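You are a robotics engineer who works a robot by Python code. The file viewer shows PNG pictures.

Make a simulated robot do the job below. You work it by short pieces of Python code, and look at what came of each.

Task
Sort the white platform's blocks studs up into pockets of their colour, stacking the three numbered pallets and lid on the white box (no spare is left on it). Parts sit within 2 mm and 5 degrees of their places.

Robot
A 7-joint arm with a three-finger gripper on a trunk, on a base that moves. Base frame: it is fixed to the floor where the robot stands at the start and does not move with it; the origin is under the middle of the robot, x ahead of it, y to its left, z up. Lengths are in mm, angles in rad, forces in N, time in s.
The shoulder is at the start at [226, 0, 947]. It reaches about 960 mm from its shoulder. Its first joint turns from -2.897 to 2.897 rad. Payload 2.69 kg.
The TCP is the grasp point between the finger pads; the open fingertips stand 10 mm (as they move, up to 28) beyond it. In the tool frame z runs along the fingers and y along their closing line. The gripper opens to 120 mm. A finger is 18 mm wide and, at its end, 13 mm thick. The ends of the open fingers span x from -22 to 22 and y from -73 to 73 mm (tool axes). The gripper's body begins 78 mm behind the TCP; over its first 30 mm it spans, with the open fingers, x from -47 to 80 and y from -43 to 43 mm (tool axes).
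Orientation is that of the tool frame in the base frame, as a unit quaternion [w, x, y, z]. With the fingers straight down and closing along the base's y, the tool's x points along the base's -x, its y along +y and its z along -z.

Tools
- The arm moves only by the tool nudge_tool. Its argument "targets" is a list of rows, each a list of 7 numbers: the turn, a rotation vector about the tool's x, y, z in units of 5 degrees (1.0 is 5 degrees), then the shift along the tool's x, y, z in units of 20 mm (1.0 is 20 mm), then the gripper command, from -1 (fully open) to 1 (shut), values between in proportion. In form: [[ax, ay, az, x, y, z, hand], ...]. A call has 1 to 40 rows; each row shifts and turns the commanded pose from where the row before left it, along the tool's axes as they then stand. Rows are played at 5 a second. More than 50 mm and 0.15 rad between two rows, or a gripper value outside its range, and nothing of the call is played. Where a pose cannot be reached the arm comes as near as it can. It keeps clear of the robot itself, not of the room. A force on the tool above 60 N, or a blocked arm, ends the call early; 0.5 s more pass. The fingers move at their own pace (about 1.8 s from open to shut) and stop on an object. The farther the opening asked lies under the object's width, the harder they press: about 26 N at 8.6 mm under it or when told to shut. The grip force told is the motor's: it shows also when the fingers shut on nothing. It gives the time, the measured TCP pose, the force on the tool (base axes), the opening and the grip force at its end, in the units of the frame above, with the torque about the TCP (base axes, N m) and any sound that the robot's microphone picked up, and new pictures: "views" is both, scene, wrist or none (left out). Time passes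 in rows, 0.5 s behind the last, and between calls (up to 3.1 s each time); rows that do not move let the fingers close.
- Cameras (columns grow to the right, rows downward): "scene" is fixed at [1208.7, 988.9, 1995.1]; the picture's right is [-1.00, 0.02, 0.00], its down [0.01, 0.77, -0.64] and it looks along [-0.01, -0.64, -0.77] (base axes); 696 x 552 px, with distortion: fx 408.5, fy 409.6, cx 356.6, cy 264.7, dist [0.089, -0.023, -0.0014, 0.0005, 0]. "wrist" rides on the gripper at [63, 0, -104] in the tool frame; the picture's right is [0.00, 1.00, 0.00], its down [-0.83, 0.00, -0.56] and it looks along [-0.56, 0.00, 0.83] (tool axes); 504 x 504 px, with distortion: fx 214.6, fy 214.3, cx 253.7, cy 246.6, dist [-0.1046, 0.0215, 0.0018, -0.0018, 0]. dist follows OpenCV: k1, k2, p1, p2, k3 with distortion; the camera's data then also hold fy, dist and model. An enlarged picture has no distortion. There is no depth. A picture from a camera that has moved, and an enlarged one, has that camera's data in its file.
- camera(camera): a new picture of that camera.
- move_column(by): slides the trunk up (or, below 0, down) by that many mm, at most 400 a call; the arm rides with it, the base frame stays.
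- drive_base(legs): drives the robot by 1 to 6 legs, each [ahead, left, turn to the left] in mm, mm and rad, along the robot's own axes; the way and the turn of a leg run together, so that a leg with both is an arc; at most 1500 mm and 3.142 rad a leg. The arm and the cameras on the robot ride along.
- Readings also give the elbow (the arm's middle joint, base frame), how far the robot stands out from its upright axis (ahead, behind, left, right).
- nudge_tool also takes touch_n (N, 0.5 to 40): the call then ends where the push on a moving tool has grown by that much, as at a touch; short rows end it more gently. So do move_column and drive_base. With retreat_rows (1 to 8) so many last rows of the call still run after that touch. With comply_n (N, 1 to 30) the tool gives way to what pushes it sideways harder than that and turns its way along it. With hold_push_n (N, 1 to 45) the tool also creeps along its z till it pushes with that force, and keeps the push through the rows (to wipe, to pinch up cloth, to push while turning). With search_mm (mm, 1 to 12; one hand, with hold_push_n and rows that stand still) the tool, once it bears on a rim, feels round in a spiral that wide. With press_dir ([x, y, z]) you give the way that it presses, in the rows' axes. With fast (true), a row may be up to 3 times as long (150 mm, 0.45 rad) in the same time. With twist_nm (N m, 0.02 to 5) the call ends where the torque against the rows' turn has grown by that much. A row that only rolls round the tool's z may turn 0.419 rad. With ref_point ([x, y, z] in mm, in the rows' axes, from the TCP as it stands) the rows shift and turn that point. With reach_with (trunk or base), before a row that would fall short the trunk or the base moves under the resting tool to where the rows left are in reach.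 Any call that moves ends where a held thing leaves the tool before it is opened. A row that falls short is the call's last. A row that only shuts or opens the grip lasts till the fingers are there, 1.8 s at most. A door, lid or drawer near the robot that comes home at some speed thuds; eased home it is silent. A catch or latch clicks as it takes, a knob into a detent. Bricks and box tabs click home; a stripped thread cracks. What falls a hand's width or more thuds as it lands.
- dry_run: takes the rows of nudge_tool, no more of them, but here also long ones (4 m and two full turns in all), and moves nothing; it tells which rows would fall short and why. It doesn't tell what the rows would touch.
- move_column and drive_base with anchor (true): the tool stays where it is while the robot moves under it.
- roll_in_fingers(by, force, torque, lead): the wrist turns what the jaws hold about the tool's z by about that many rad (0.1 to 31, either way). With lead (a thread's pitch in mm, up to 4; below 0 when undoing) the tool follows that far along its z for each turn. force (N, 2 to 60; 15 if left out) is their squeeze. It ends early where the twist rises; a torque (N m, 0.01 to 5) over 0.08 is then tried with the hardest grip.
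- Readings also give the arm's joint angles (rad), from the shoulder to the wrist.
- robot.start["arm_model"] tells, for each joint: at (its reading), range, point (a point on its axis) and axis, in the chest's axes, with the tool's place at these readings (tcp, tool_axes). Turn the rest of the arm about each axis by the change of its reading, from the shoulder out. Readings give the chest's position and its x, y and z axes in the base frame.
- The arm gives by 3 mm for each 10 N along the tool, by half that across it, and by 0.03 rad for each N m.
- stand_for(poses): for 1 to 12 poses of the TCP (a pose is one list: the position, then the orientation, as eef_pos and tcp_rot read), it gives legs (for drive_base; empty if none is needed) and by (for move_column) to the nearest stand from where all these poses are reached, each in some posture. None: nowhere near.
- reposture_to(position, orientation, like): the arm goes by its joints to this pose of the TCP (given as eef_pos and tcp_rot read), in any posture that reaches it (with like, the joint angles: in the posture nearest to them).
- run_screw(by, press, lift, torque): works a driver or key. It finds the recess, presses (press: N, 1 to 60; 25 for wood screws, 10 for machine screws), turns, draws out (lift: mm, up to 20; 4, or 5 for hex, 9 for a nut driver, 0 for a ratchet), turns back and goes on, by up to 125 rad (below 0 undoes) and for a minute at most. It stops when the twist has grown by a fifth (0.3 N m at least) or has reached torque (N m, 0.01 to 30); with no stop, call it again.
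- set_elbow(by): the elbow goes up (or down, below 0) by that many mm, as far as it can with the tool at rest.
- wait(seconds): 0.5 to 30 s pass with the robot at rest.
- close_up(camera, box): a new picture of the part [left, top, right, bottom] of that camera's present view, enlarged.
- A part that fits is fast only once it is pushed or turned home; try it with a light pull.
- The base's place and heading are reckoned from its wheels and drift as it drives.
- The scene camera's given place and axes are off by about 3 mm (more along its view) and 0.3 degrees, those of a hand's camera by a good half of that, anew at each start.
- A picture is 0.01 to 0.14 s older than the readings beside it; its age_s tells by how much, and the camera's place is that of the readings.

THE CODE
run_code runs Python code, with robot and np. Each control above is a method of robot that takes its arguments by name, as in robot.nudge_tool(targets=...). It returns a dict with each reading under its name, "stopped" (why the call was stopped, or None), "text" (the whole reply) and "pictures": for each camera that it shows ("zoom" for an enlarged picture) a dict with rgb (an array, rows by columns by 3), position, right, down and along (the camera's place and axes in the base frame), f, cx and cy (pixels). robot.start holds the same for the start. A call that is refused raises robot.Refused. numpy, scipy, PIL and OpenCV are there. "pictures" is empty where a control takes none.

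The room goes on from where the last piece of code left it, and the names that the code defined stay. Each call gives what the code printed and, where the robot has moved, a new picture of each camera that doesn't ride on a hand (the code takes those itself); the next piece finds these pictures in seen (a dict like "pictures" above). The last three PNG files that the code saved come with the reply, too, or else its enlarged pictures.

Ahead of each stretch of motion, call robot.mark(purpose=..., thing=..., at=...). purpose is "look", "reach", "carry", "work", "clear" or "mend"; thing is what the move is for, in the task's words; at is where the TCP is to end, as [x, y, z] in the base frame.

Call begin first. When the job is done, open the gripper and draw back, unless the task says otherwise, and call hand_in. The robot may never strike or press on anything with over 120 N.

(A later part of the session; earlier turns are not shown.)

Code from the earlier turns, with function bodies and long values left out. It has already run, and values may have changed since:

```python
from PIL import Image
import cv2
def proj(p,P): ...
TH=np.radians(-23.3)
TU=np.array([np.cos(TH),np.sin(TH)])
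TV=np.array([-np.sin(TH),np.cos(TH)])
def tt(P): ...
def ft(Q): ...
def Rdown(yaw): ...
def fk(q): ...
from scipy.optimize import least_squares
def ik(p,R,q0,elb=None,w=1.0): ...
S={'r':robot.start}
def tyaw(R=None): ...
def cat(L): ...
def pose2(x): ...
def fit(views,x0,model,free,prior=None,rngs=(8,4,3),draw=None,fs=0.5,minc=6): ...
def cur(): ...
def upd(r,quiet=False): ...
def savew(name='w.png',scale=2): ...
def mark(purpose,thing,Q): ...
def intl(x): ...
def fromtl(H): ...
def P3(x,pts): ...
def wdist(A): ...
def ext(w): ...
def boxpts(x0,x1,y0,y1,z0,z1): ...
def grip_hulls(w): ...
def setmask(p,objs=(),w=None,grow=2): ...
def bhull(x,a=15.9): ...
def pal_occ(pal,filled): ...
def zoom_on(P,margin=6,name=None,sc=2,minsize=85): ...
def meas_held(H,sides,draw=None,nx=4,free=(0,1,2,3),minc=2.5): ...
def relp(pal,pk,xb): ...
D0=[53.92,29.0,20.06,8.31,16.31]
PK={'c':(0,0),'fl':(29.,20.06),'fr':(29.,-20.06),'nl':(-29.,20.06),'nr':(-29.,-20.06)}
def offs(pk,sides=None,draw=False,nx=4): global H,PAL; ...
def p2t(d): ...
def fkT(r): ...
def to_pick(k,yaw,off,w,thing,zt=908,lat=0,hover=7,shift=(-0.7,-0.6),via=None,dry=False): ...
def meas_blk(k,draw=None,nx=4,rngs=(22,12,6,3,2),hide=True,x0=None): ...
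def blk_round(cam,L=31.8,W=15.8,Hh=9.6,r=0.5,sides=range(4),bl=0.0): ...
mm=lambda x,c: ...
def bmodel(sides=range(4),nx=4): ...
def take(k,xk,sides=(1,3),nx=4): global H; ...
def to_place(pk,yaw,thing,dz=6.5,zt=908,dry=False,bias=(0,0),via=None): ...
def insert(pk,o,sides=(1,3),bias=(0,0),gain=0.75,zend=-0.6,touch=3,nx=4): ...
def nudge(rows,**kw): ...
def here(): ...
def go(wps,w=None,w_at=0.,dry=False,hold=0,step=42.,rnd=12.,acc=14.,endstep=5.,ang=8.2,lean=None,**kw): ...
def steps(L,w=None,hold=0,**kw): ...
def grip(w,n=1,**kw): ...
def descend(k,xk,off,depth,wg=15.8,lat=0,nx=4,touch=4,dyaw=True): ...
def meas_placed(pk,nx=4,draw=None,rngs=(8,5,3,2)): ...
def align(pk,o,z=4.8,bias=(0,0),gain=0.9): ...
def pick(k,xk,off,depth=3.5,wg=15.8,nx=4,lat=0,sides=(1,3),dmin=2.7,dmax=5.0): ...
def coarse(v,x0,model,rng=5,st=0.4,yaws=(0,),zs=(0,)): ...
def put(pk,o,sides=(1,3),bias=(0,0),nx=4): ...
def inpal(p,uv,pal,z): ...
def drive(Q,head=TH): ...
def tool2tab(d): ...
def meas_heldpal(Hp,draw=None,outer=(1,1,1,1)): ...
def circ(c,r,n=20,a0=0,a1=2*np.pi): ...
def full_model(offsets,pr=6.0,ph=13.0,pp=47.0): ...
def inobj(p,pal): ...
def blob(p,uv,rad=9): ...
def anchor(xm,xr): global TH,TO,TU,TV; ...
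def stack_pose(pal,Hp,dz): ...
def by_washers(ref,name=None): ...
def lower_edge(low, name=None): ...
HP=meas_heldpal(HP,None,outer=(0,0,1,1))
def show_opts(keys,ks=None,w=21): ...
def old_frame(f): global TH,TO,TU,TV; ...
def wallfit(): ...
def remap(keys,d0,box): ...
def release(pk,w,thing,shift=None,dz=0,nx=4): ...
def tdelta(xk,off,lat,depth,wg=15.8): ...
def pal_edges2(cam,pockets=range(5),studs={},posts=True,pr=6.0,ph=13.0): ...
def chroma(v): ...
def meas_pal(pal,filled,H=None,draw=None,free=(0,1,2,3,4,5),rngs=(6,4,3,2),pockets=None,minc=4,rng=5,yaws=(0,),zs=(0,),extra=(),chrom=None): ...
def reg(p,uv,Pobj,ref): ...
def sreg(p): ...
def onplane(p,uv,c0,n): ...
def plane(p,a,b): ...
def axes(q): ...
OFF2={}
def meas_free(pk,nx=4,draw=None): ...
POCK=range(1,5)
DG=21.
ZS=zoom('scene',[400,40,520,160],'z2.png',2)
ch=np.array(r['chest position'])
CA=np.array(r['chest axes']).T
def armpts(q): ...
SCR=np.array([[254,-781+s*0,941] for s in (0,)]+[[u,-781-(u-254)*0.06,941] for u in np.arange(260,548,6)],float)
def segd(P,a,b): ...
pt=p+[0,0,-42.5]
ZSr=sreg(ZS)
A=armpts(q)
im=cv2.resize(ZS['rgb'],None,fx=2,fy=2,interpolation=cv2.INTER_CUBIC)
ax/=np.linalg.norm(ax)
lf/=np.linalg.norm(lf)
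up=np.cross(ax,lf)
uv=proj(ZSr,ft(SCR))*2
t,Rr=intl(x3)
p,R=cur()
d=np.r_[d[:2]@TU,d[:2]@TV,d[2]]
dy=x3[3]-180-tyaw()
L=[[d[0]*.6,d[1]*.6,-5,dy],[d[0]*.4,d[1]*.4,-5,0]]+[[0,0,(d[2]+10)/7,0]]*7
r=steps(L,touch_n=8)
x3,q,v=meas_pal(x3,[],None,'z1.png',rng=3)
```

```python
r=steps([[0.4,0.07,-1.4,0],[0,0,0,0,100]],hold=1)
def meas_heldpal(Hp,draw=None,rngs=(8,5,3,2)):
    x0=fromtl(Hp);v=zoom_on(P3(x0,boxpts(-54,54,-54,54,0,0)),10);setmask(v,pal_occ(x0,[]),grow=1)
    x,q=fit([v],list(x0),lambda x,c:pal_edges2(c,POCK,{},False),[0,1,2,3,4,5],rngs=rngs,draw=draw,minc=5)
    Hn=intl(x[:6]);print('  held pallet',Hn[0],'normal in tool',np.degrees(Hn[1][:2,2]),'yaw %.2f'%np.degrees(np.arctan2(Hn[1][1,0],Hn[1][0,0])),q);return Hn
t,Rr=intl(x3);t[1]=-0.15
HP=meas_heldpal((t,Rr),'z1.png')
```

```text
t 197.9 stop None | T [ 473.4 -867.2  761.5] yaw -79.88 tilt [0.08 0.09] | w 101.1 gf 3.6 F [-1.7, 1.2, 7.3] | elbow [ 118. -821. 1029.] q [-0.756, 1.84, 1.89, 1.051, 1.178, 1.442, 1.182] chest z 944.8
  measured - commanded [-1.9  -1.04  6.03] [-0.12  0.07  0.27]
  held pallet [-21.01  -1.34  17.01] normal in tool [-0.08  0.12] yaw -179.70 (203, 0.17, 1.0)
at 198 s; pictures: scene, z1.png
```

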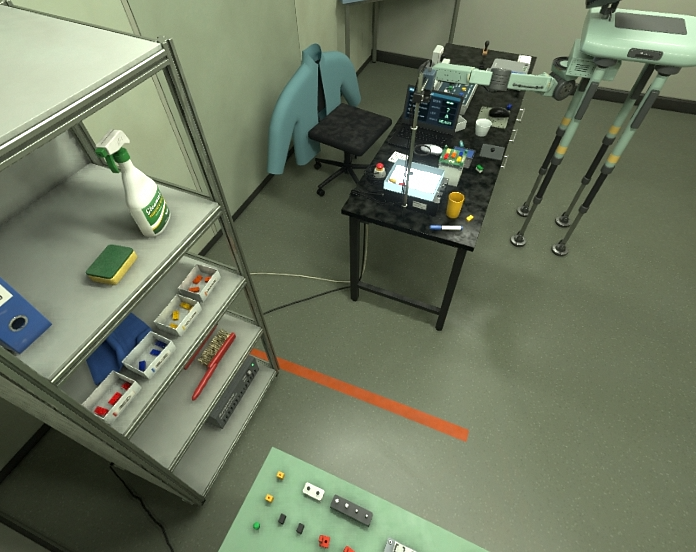

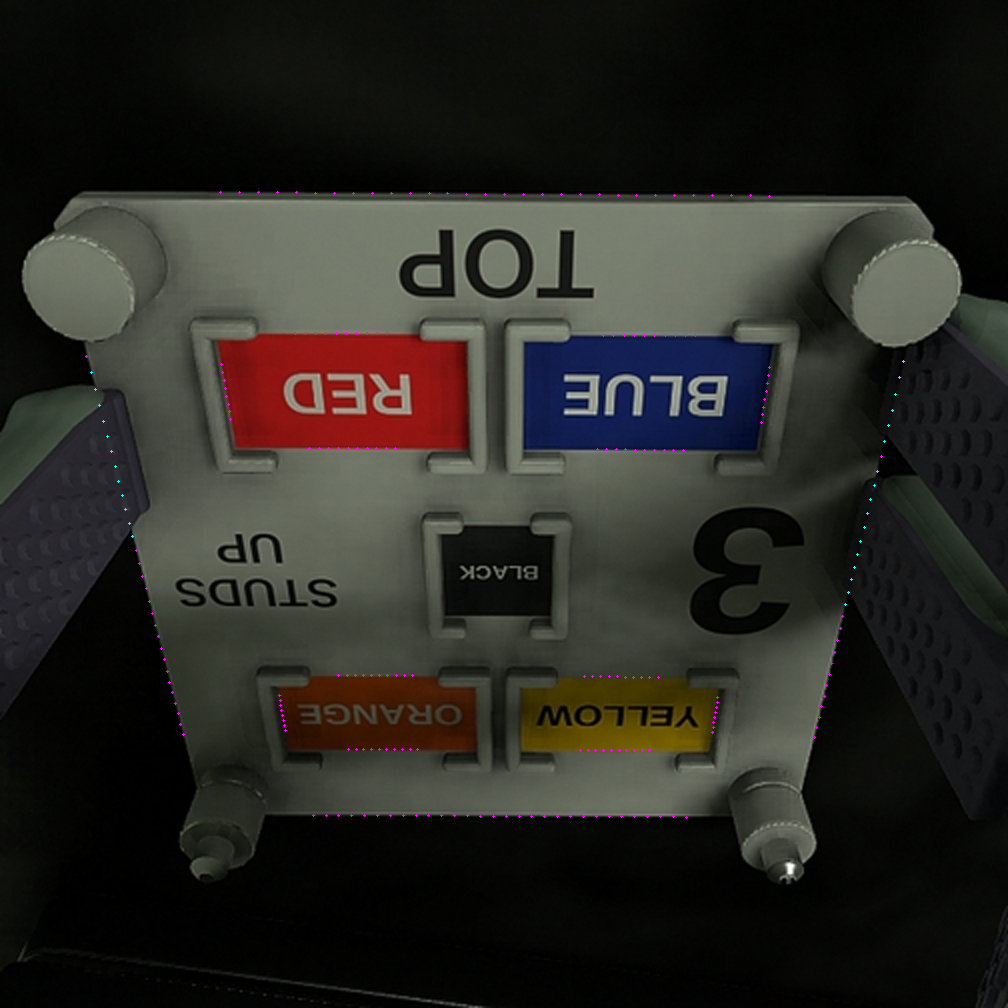

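```python
p,R=S['cmd'];S['cmd']=(p-np.r_[-1.9*TU-1.04*TV,6.03],R)
mark('mend','pallet 3',[474.5,-866.5,756])
r=grip(116)
x3,q,v=meas_pal(x3,[],None,'z1.png',rng=3);print(x3,q,intl(x3)[0],tyaw())
```

```text
t 199.6 stop None | T [ 473.9 -866.1  762.5] yaw -79.93 tilt [0.07 0.25] | w 115.9 gf 0.0 F [-0.7, 0.0, 0.2] | elbow [ 115. -820. 1029.] q [-0.757, 1.843, 1.888, 1.056, 1.178, 1.442, 1.178] chest z 945.0
  measured - commanded [-1.37  0.09  7.06] [0.1  0.04 0.08]
[ 471.91 -845.05  744.97   99.82    0.17   -0.13] (235, 0.16, 1.0) [-20.99  -1.7   17.66] -79.93239230198627
at 200 s; pictures: scene, z1.png
```

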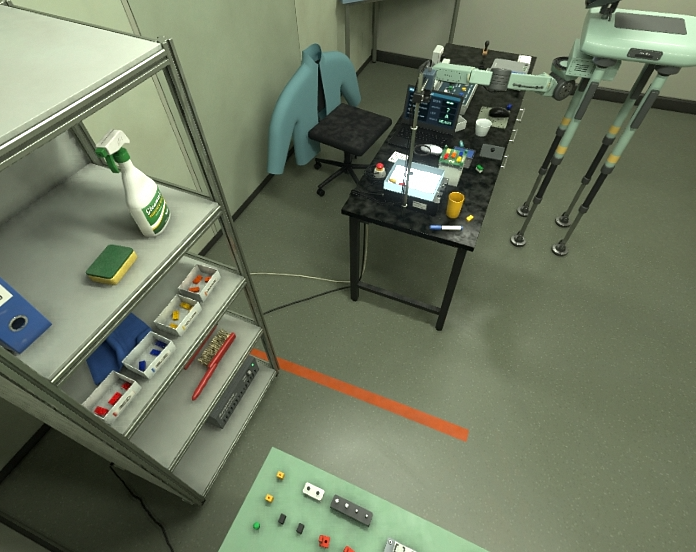

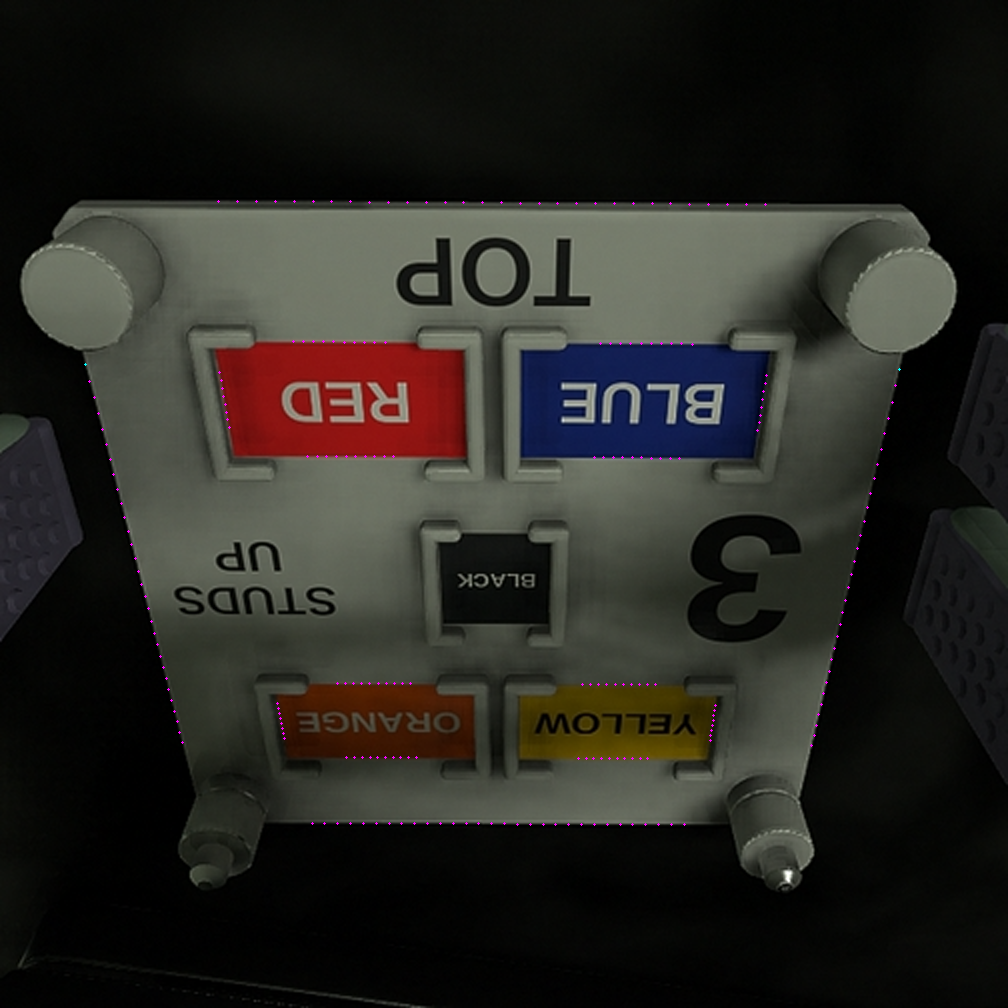

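```python
t,Rr=intl(x3);p,R=cur();d=R@(t-np.array([-DG,-0.1,11.5]));d=np.r_[d[:2]@TU,d[:2]@TV,d[2]];print(d)
r=steps([[d[0]*.7,d[1]*.7,d[2]/3,0],[d[0]*.3,d[1]*.3,d[2]/3,0],[0,0,d[2]/3,0]],touch_n=8)
x3,q,v=meas_pal(x3,[],None,'z1.png',rng=3);print(x3,q,intl(x3)[0],tyaw())
```

```text
[ 1.57  0.3  -6.16]
t 200.6 stop None | T [ 476.5 -867.   751.8] yaw -79.93 tilt [0.05 0.1 ] | w 116.5 gf 1.0 F [-1.1, 1.0, 4.1] | elbow [ 118. -822. 1024.] q [-0.749, 1.824, 1.895, 1.042, 1.187, 1.431, 1.183] chest z 945.1
  measured - commanded [ 1.   -1.16 -4.62] [-0.1   0.04  0.04]
[ 471.65 -846.24  744.58   99.79    0.07   -0.15] (224, 0.17, 1.0) [-21.23   1.15   7.22] -79.93257815185015
at 201 s; pictures: scene, z1.png
```

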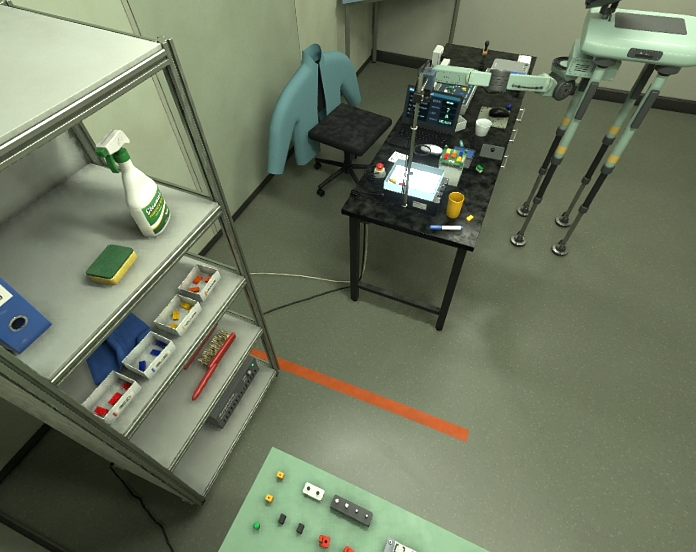

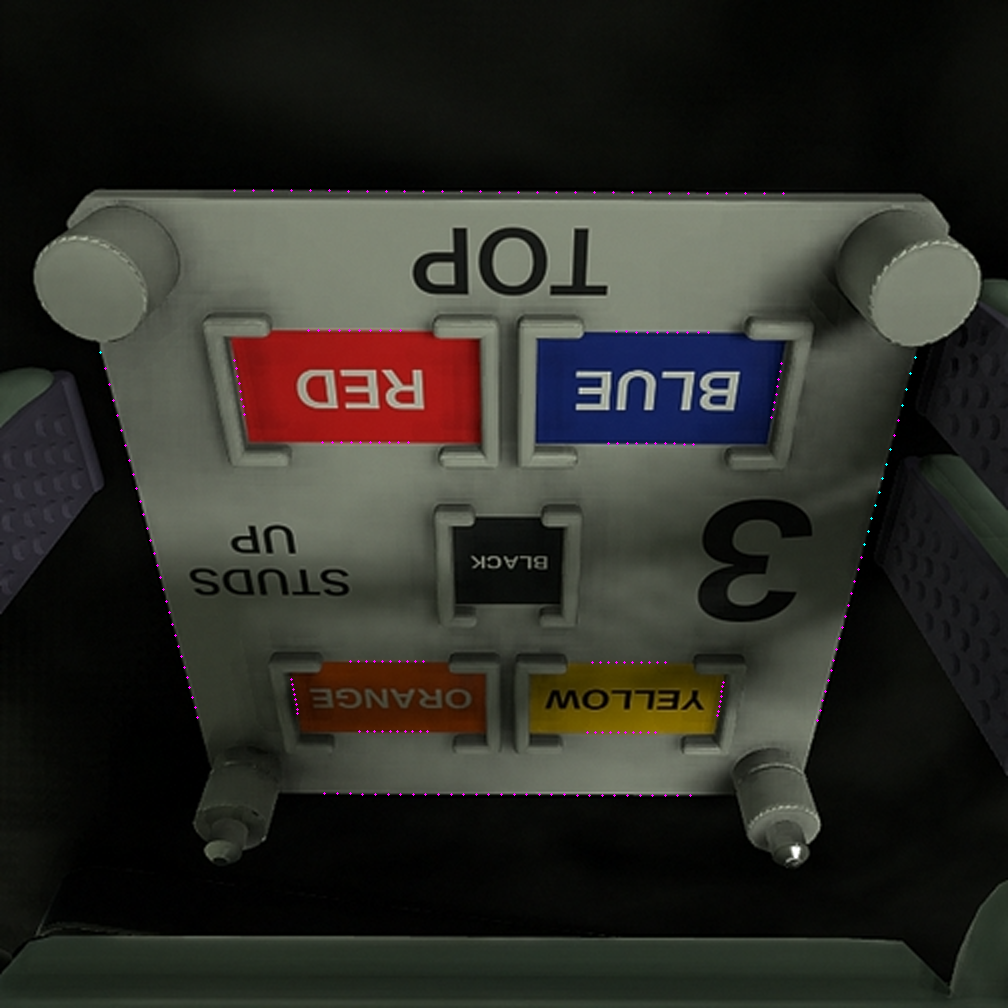

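```python
p,R=S['cmd'];ctrue=ft([476.8,-865.9,749.3]);S['cmd']=(ctrue.copy(),R)
r=grip(100)
print(r['text'])
t,Rr=intl(x3);t[1]=-0.15
HP=meas_heldpal((t,Rr),'z1.png')
```

```text
t 201.3 stop None | T [ 476.  -866.4  755.4] yaw -79.81 tilt [0.01 0.05] | w 108.0 gf 22.4 F [-0.8, -0.6, 10.7] | elbow [ 119. -823. 1025.] q [-0.749, 1.827, 1.892, 1.038, 1.183, 1.436, 1.185] chest z 944.9
  measured - commanded [-0.78 -0.48  6.08] [-0.12  0.07  0.15]
time: 201.3
eef_pos: [809.5, -1081.2, 755.3]
tcp_rot: [0.0, -0.626, 0.78, 0.0]
contact_force: [-0.8, -0.6, 10.7]
mean force: [-0.58, 0.23, 7.42]
torque: [0.04, 0.2, -0.02]
width: 108.0
gripper_force: 22.4
joint angles: [-0.749, 1.827, 1.892, 1.038, 1.183, 1.436, 1.185]
elbow: [495.5, -904.0, 1024.7]
joints allow a turn about the tool's z of: [1.745, -4.363]
trunk travel left (down, up): [-522.0, 91.0]
robot x, y, heading: [-52.9, -913.3, -0.387]
stands out: [938.0, 306.0, 306.0, 306.0]
chest position: [63.3, -960.3, 944.9]
chest axes: [[0.9273, -0.3744, 0.001], [0.3744, 0.9273, 0.0002], [-0.001, 0.0002, 1.0]]
  held pallet [-21.34  -0.21  10.88] normal in tool [0.07 0.15] yaw -179.83 (207, 0.18, 1.0)
at 201 s; pictures: scene, z1.png
```

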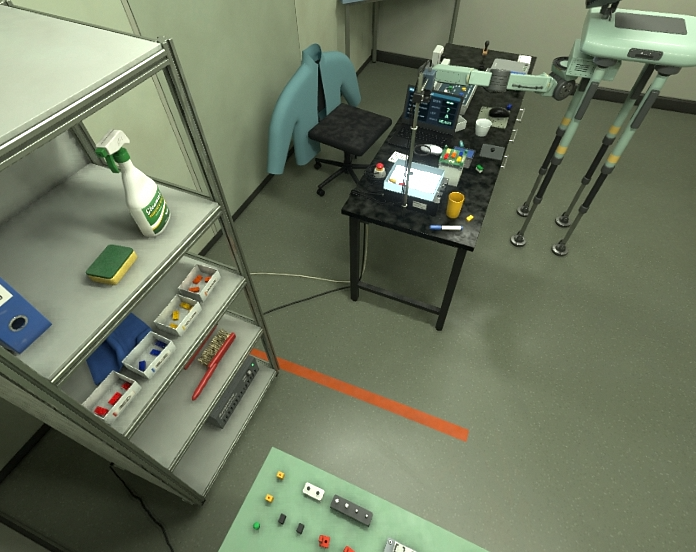

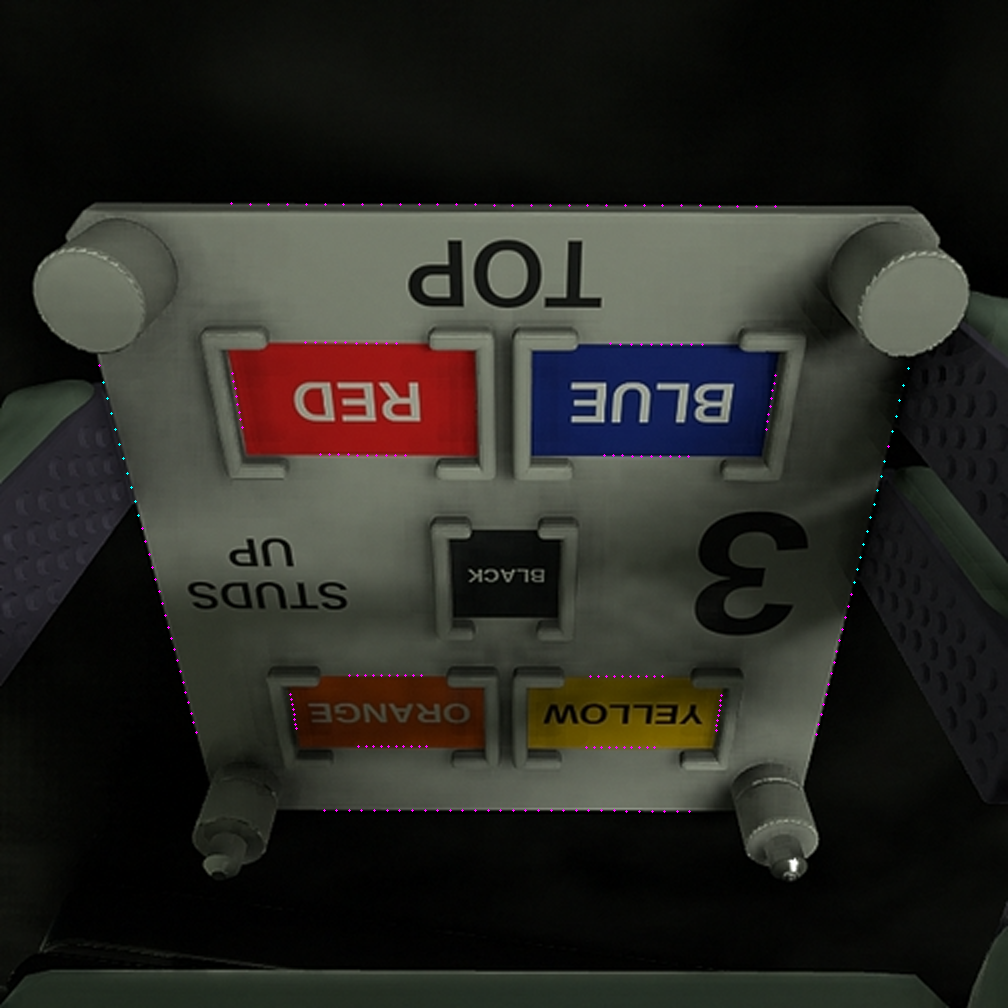

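```python
S['cmd']=(ctrue.copy(),S['cmd'][1])
mark('carry','pallet 3',[175,-410,889])
wps=[[476,-868,788,-79.8],[452,-896,852,-84],[330,-935,965,-135],[208,-982,1002,-179.6]]
P=go(wps,rnd=14,acc=9,endstep=8,dry=True)
def scr_v(u,z): return np.interp(z,[755,940],[-738.8-(u-258)*0.047,-781.1-(u-255)*0.06])
for a in P:
    R=Rdown(np.radians(a[3]));C=np.array([(x,y,z) for x in(-54,54) for y in(-54,54) for z in(-4,20)],float)@HP[1].T+HP[0];W=C@R.T+a[:3]
    m=(W[:,2]<950)&(W[:,0]>245);print(a.round(0),'screen gap',round(float((scr_v(W[m,0],W[m,2])-W[m,1]).min()),1) if m.any() else None)
```

```text
DRY 19 every row is in reach
[[ 476.54 -866.53  760.24  -79.87]
 [ 475.44 -868.34  779.47  -79.96]
 [ 469.32 -875.78  805.36  -80.97]
 [ 457.5  -889.29  836.73  -83.12]
 [ 438.58 -900.26  864.37  -89.62]
 [ 419.62 -906.35  882.    -97.54]
 [ 400.67 -912.41  899.54 -105.46]
 [ 381.72 -918.47  917.09 -113.38]
 [ 362.78 -924.52  934.64 -121.3 ]
 [ 343.83 -930.58  952.17 -129.22]
 [ 324.04 -937.35  966.3  -137.14]
 [ 302.49 -945.6   973.34 -145.06]
 [ 281.19 -953.81  979.8  -152.85]
 [ 262.26 -961.1   985.54 -159.76]
 [ 246.03 -967.35  990.47 -165.7 ]
 [ 232.49 -972.57  994.57 -170.65]
 [ 221.63 -976.75  997.87 -174.62]
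 [ 213.47 -979.89 1000.34 -177.6 ]
 [ 208.   -982.   1002.   -179.6 ]]
Traceback (most recent call last):
  File "code141", line 9, in <module>
    m=(W[:,2]<950)&(W[:,0]>245);print(a.round(0),'screen gap',round(float((scr_v(W[m,0],W[m,2])-W[m,1]).min()),1) if m.any() else None)
                                                                           ~~~~~^^^^^^^^^^^^^^^
  File "code141", line 6, in scr_v
    def scr_v(u,z): return np.interp(z,[755,940],[-738.8-(u-258)*0.047,-781.1-(u-255)*0.06])
                           ~~~~~~~~~^^^^^^^^^^^^^^^^^^^^^^^^^^^^^^^^^^^^^^^^^^^^^^^^^^^^^^^^
ValueError: object too deep for desired array
at 201 s; pictures: scene
```

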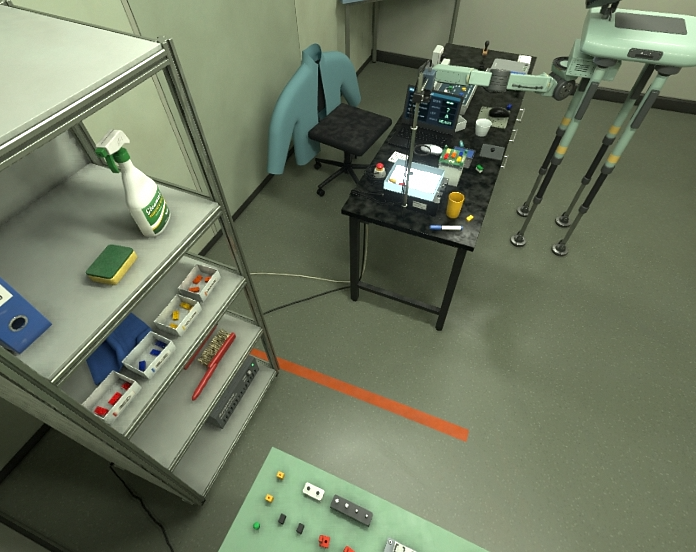

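```python
def scr_v(u,z): f=np.clip((z-755)/185,0,1);return (1-f)*(-738.8-(u-258)*0.047)+f*(-781.1-(u-255)*0.06)
gaps=[]
for a in P:
    R=Rdown(np.radians(a[3]));C=np.array([(x,y,z) for x in(-54,54) for y in(-54,54) for z in(-4,20)],float)@HP[1].T+HP[0];W=C@R.T+a[:3]
    m=(W[:,2]<965)&(W[:,0]>245);g=float((scr_v(W[m,0],W[m,2])-W[m,1]).min()) if m.any() else 999;gaps.append(g)
    print(a.round(0),'screen gap',round(g,1),'min v',W[:,1].min().round(0),'min z',W[:,2].min().round(0))
assert min(gaps)>18
r=go(wps,rnd=14,acc=9,endstep=8)
HP=meas_heldpal(HP,'z1.png')
```

```text
[ 477. -867.  760.  -80.] screen gap 28.4 min v -908.0 min z 745.0
[ 475. -868.  779.  -80.] screen gap 25.6 min v -910.0 min z 764.0
[ 469. -876.  805.  -81.] screen gap 27.6 min v -916.0 min z 790.0
[ 458. -889.  837.  -83.] screen gap 35.4 min v -928.0 min z 822.0
[ 439. -900.  864.  -90.] screen gap 45.7 min v -933.0 min z 849.0
[ 420. -906.  882.  -98.] screen gap 47.8 min v -946.0 min z 867.0
[ 401. -912.  900. -105.] screen gap 44.9 min v -958.0 min z 884.0
[ 382. -918.  917. -113.] screen gap 43.6 min v -970.0 min z 902.0
[ 363. -925.  935. -121.] screen gap 45.0 min v -981.0 min z 920.0
[ 344. -931.  952. -129.] screen gap 51.4 min v -990.0 min z 937.0
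[ 324. -937.  966. -137.] screen gap 60.3 min v -999.0 min z 951.0
[ 302. -946.  973. -145.] screen gap 72.6 min v -1009.0 min z 958.0
[ 281. -954.  980. -153.] screen gap 86.4 min v -1017.0 min z 965.0
[ 262. -961.  986. -160.] screen gap 999 min v -1023.0 min z 970.0
[ 246. -967.  990. -166.] screen gap 999 min v -1028.0 min z 975.0
[ 232. -973.  995. -171.] screen gap 999 min v -1031.0 min z 979.0
[ 222. -977.  998. -175.] screen gap 999 min v -1034.0 min z 983.0
[ 213. -980. 1000. -178.] screen gap 999 min v -1035.0 min z 985.0
[ 208. -982. 1002. -180.] screen gap 999 min v -1036.0 min z 987.0
t 205.5 stop None | T [ 207.4 -979.6 1003.1] yaw -179.51 tilt [ 0.15 -0.28] | w 108.0 gf 22.4 F [-0.3, 0.9, -1.6] | elbow [ -40. -741. 1112.] q [-1.264, 1.998, 1.028, 1.915, 0.958, 1.873, 2.278] chest z 945.7
  measured - commanded [-0.64  2.43  1.13] [-0.28 -0.15  0.09]
  held pallet [-21.29  -0.26  10.93] normal in tool [-0.02  0.05] yaw -179.88 (206, 0.18, 1.0)
at 205 s; pictures: scene, z1.png
```

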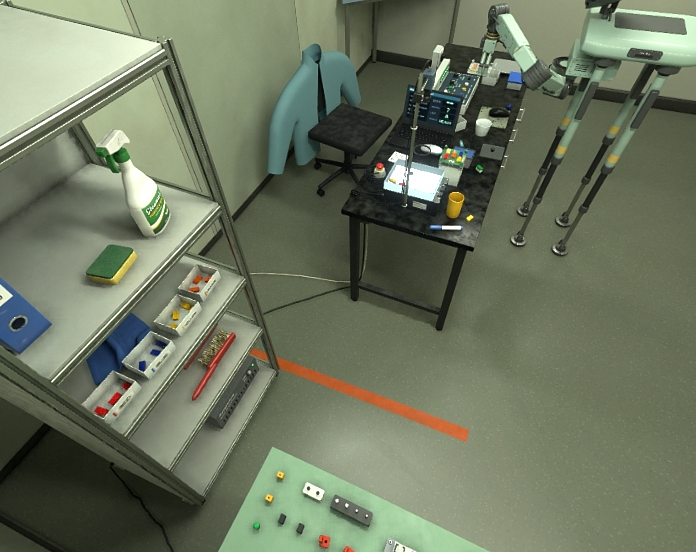

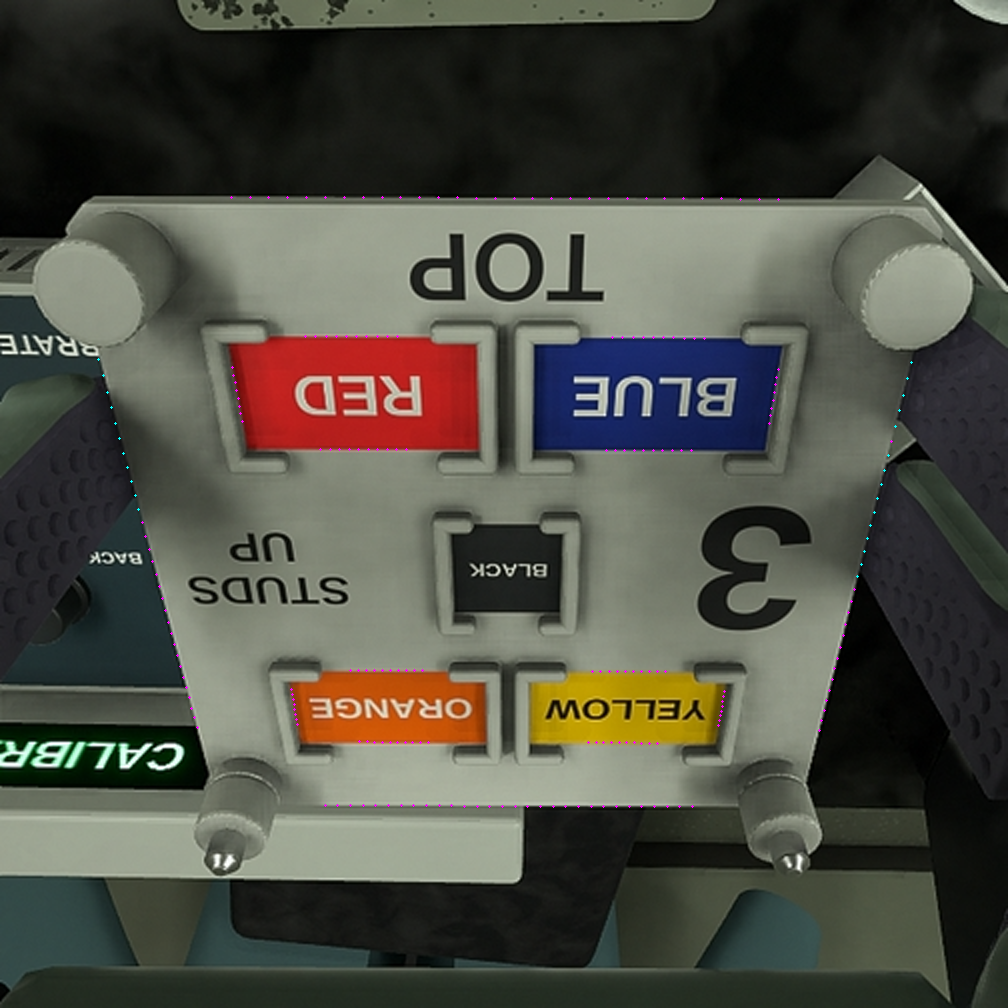

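```python
r=drive([-408,-474,0],TH)
print(here(),r['stopped'])
savew();WC=S['w']
```

```text
[-21.800556640056413, 569.9651319773433, -0.009603875445265142]
t 210.2 stop None | T [ 185.7 -429.2 1002.3] yaw 179.56 tilt [ 0.02 -0.26] | w 108.0 gf 21.8 F [-0.3, 0.2, -0.8] | elbow [ -51. -190. 1109.] q [-1.264, 1.998, 1.03, 1.913, 0.958, 1.874, 2.278] chest z 944.2
  robot at [-406.28 -485.85    0.  ] -0.5383582807655483
[ 185.67 -429.18 1002.31 -180.44] None
at 210 s; pictures: scene, w.png
```

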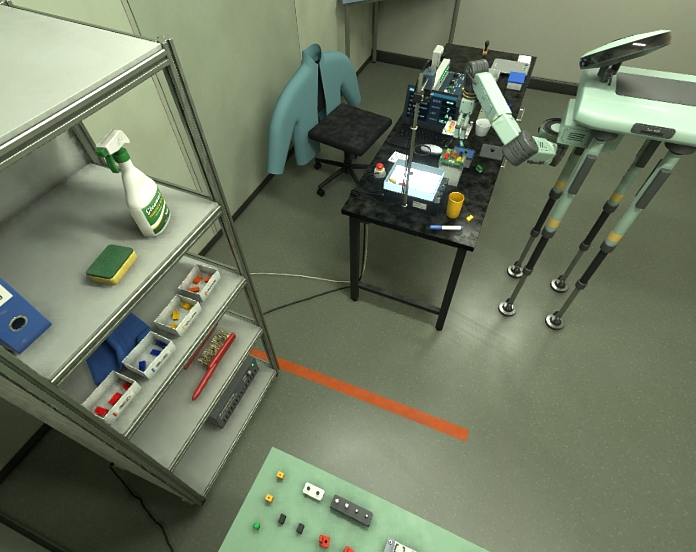

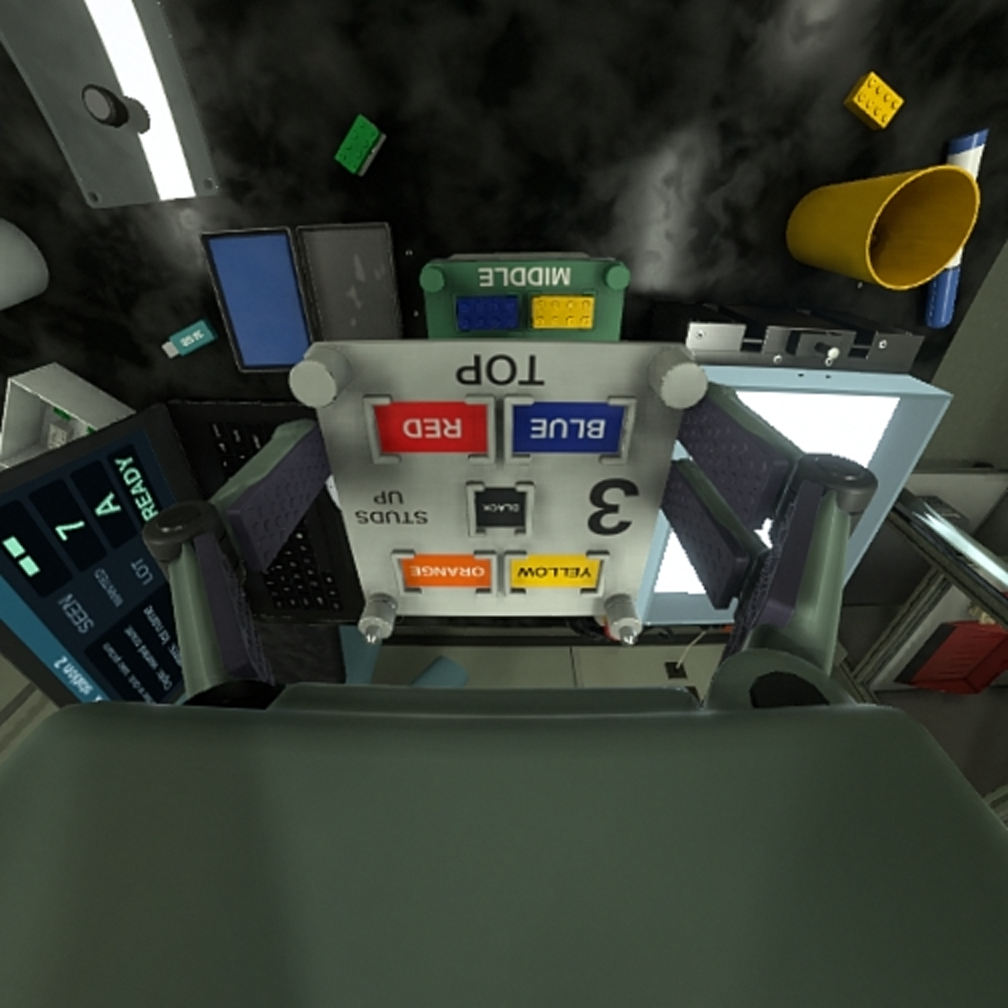

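```python
def sg(A,B,n):
    A=np.array(A,float);B=np.array(B,float);return A+np.linspace(0,1,n)[:,None]*(B-A),np.tile((B-A)/np.linalg.norm(B-A),(n,1))
def strip_model(studs={},posts=True):
    def mdl(x,cam):
        hw=D0[0];o=[sg((-hw,-46,-4),(-hw,46,-4),50)] if cam[0]<-58 else [sg((-hw,-38,0),(-hw,38,0),50)]
        for s in(-1,1): o.append(sg((-36,s*hw,0),(10,s*hw,0),30))
        if posts:
            for s in(-1,1): o.append(circ((-47,47*s,13),6.0,24))
        for k,d in studs.items():
            for i in range(4):
                for j in(-1,1): o.append(circ((PK[k][0]+d[0]+4*j,PK[k][1]+d[1]+(i-1.5)*8,11.36),1.06,8))
        return cat(o)
    return mdl
def heldhull(Hp): return P3(fromtl(Hp),boxpts(-54.5,54.5,-54.5,54.5,-4,0))
uv=np.array([(431,276),(617,277)])/2;Pn=np.array([(-47,-47,13),(-47,47,13)],float)
s=least_squares(lambda y:(proj(WC,P3(np.r_[y[0],y[1],861.,y[2],0,0],Pn))-uv).ravel(),[196,-410,0.]);print(s.x,s.fun)
x0=np.r_[s.x[:2],861.,s.x[2],0,0]
v=zoom_on(P3(x0,boxpts(-56,0,-56,56,0,0)),8,'z2.png');vc=chroma(v);setmask(vc,[heldhull(HP)]);setmask(v,[heldhull(HP)])
xa,q=fit([vc],x0,strip_model({},False),[0,1,2,3],prior={2:1},rngs=(10,6,3,2),draw='z1.png',minc=4);print(xa,q)
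xb,q=fit([v],xa,lambda x,c:cat([circ((PK[k][0]+OFF2[k][0]+4*j,PK[k][1]+OFF2[k][1]+(i-1.5)*8,11.36),1.06,8) for k in('nl','nr') for i in range(4) for j in(-1,1)]),[0,1,3],rngs=(4,3,2),draw='z3.png',minc=2);print(xb,q)
```

```text
[ 196.19 -419.31   -0.3 ] [-0.39  0.03  0.39  0.04]
[ 197.64 -418.31  860.54    0.6     0.      0.  ] (78, 0.06, 1.0)
[ 197.4  -418.24  860.54    0.68    0.      0.  ] (120, 0.22, 1.0)
at 210 s; pictures: z2.png, z1.png, z3.png
```

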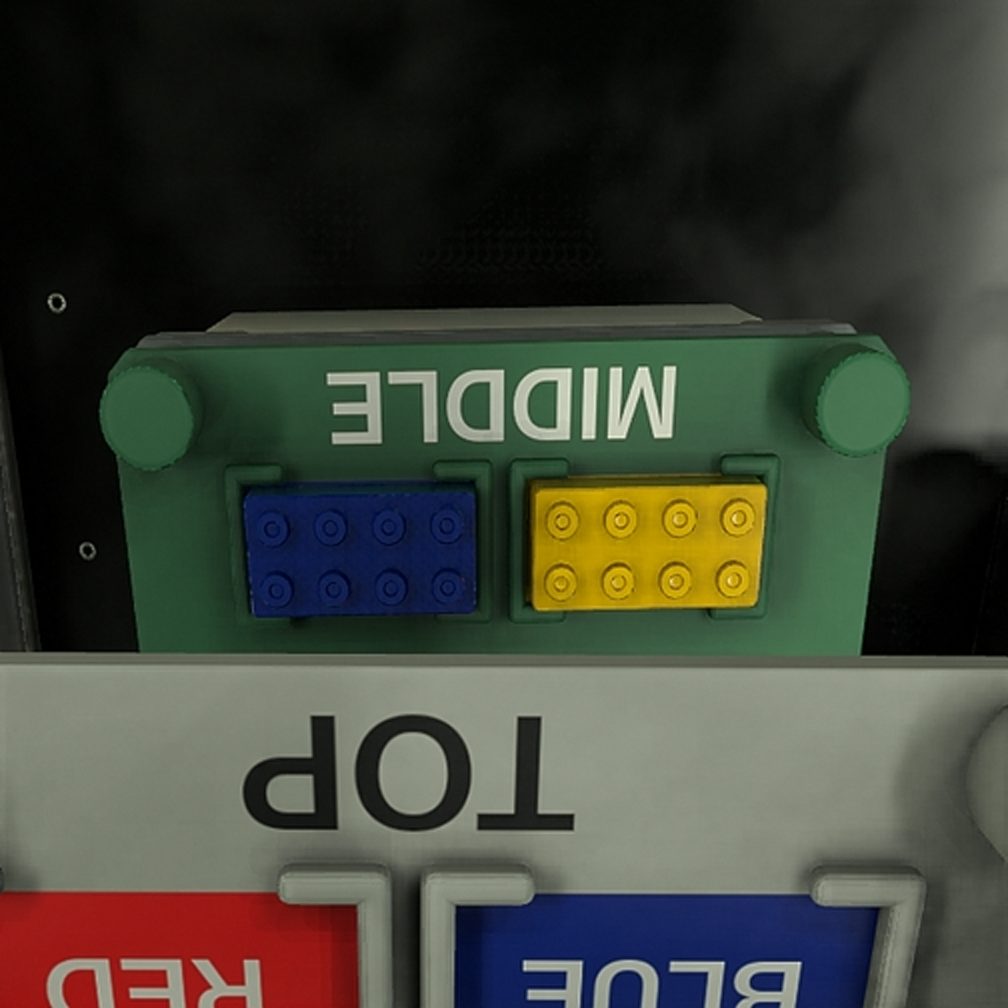

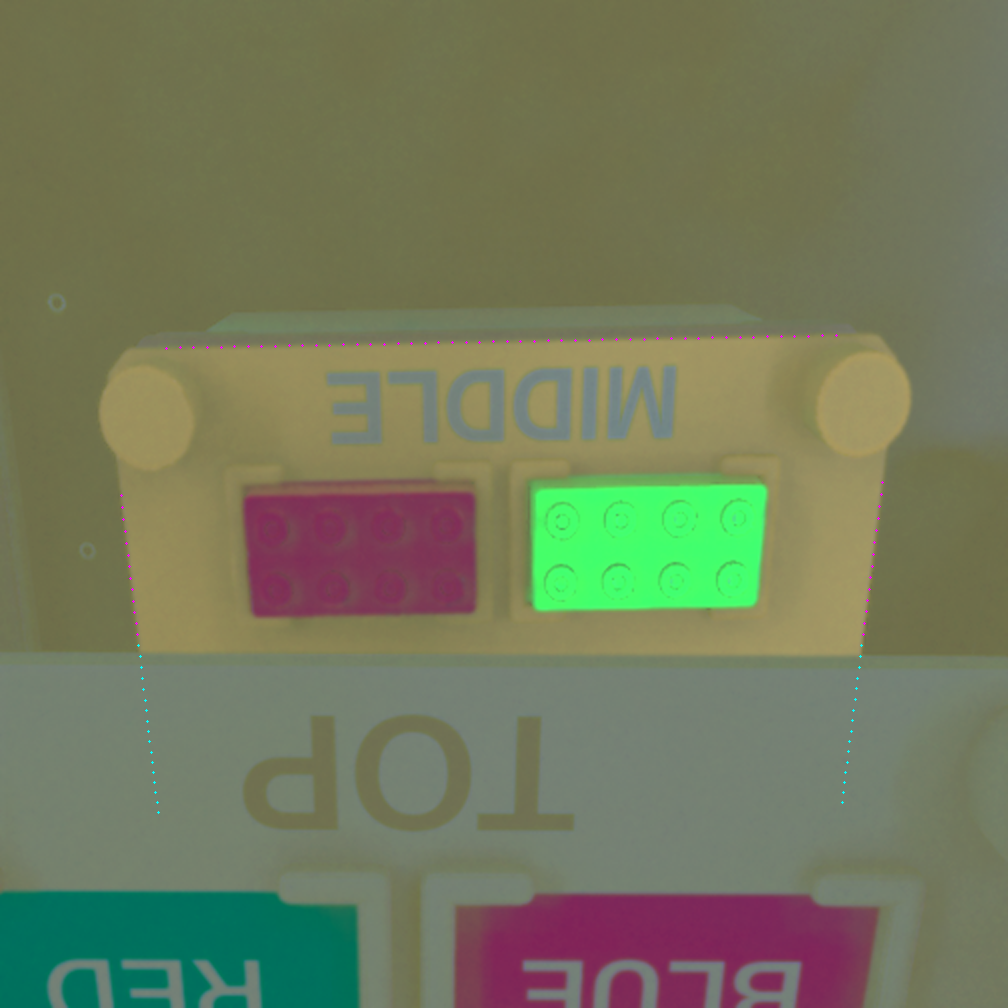

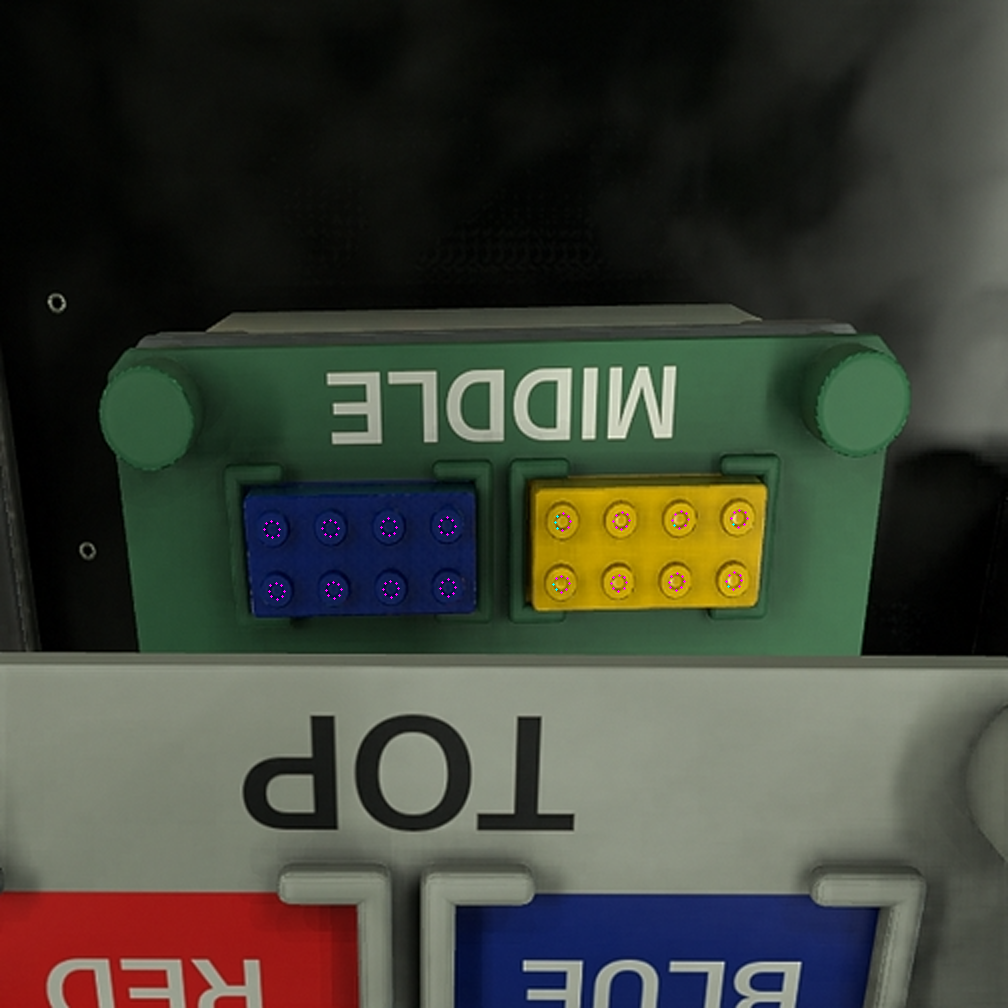

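```python
xm=(xa+xb)/2;anchor(xm,[196.8,-408.8,861.,0.35]);LOW=np.array([196.8,-408.8,861.,0.35,0,0]);print(here())
tg=stack_pose(LOW,HP,31);print(tg)
r=go([[tg[0],tg[1],tg[2]+35,tg[3]],tg],rnd=12,acc=9,endstep=3)
HP=meas_heldpal(HP,None,rngs=(4,3,2))
def meas_strip(low,draw='z1.png',rngs=(14,8,4,3,2),chrom=True):
    def mdl(x,cam):
        hw=D0[0];o=[sg((-hw,-46,-4),(-hw,46,-4),60)]
        for s in(-1,1):
            o.append(sg((-hw+0.6,s*51.6,-4),(-51.6,s*(hw-0.6),-4),5))
            o.append(sg((-50.3,s*hw,0),(-44,s*hw,0),12))
        return cat(o)
    v=zoom_on(P3(low,boxpts(-56,-40,-56,56,0,0)),6,'z2.png');vc=chroma(v) if chrom else v;setmask(vc,[heldhull(HP)],grow=1)
    x,q=fit([vc],np.r_[low[:4],0,0],mdl,[0,1,3],rngs=rngs,draw=draw,minc=3);return x,q,v
def relpal(low,up):
    t0,R0=pose2(low);t1,R1=pose2(up);Rr=R0.T@R1;return np.r_[R0.T@(t1-t0),np.degrees(np.arctan2(Rr[1,0],Rr[0,0])),np.degrees(Rr[:2,2])]
low,q,v=meas_strip(LOW);print(low,q,relpal(low,fromtl(HP)))
```

```text
[ 184.9  -419.65 1002.31 -180.73]
[ 175.51 -408.71  902.93 -179.53]
t 212.1 stop None | T [ 174.7 -409.8  903.5] yaw -179.43 tilt [ 0.12 -0.19] | w 108.0 gf 21.6 F [-0.7, -0.7, -0.5] | elbow [ -64. -148. 1061.] q [-1.332, 1.862, 1.162, 2.128, 1.101, 1.74, 2.225] chest z 944.3
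  measured - commanded [-0.86 -1.07  0.57] [-0.19 -0.12  0.1 ]
  held pallet [-21.31  -0.27  10.93] normal in tool [0.01 0.13] yaw -179.85 (202, 0.16, 1.0)
[ 196.12 -408.67  861.      0.34    0.      0.  ] (66, 0.13, 0.97) [-0.13 -1.19 31.63  0.08 -0.19  0.25]
at 212 s; pictures: scene, z2.png, z1.png
```

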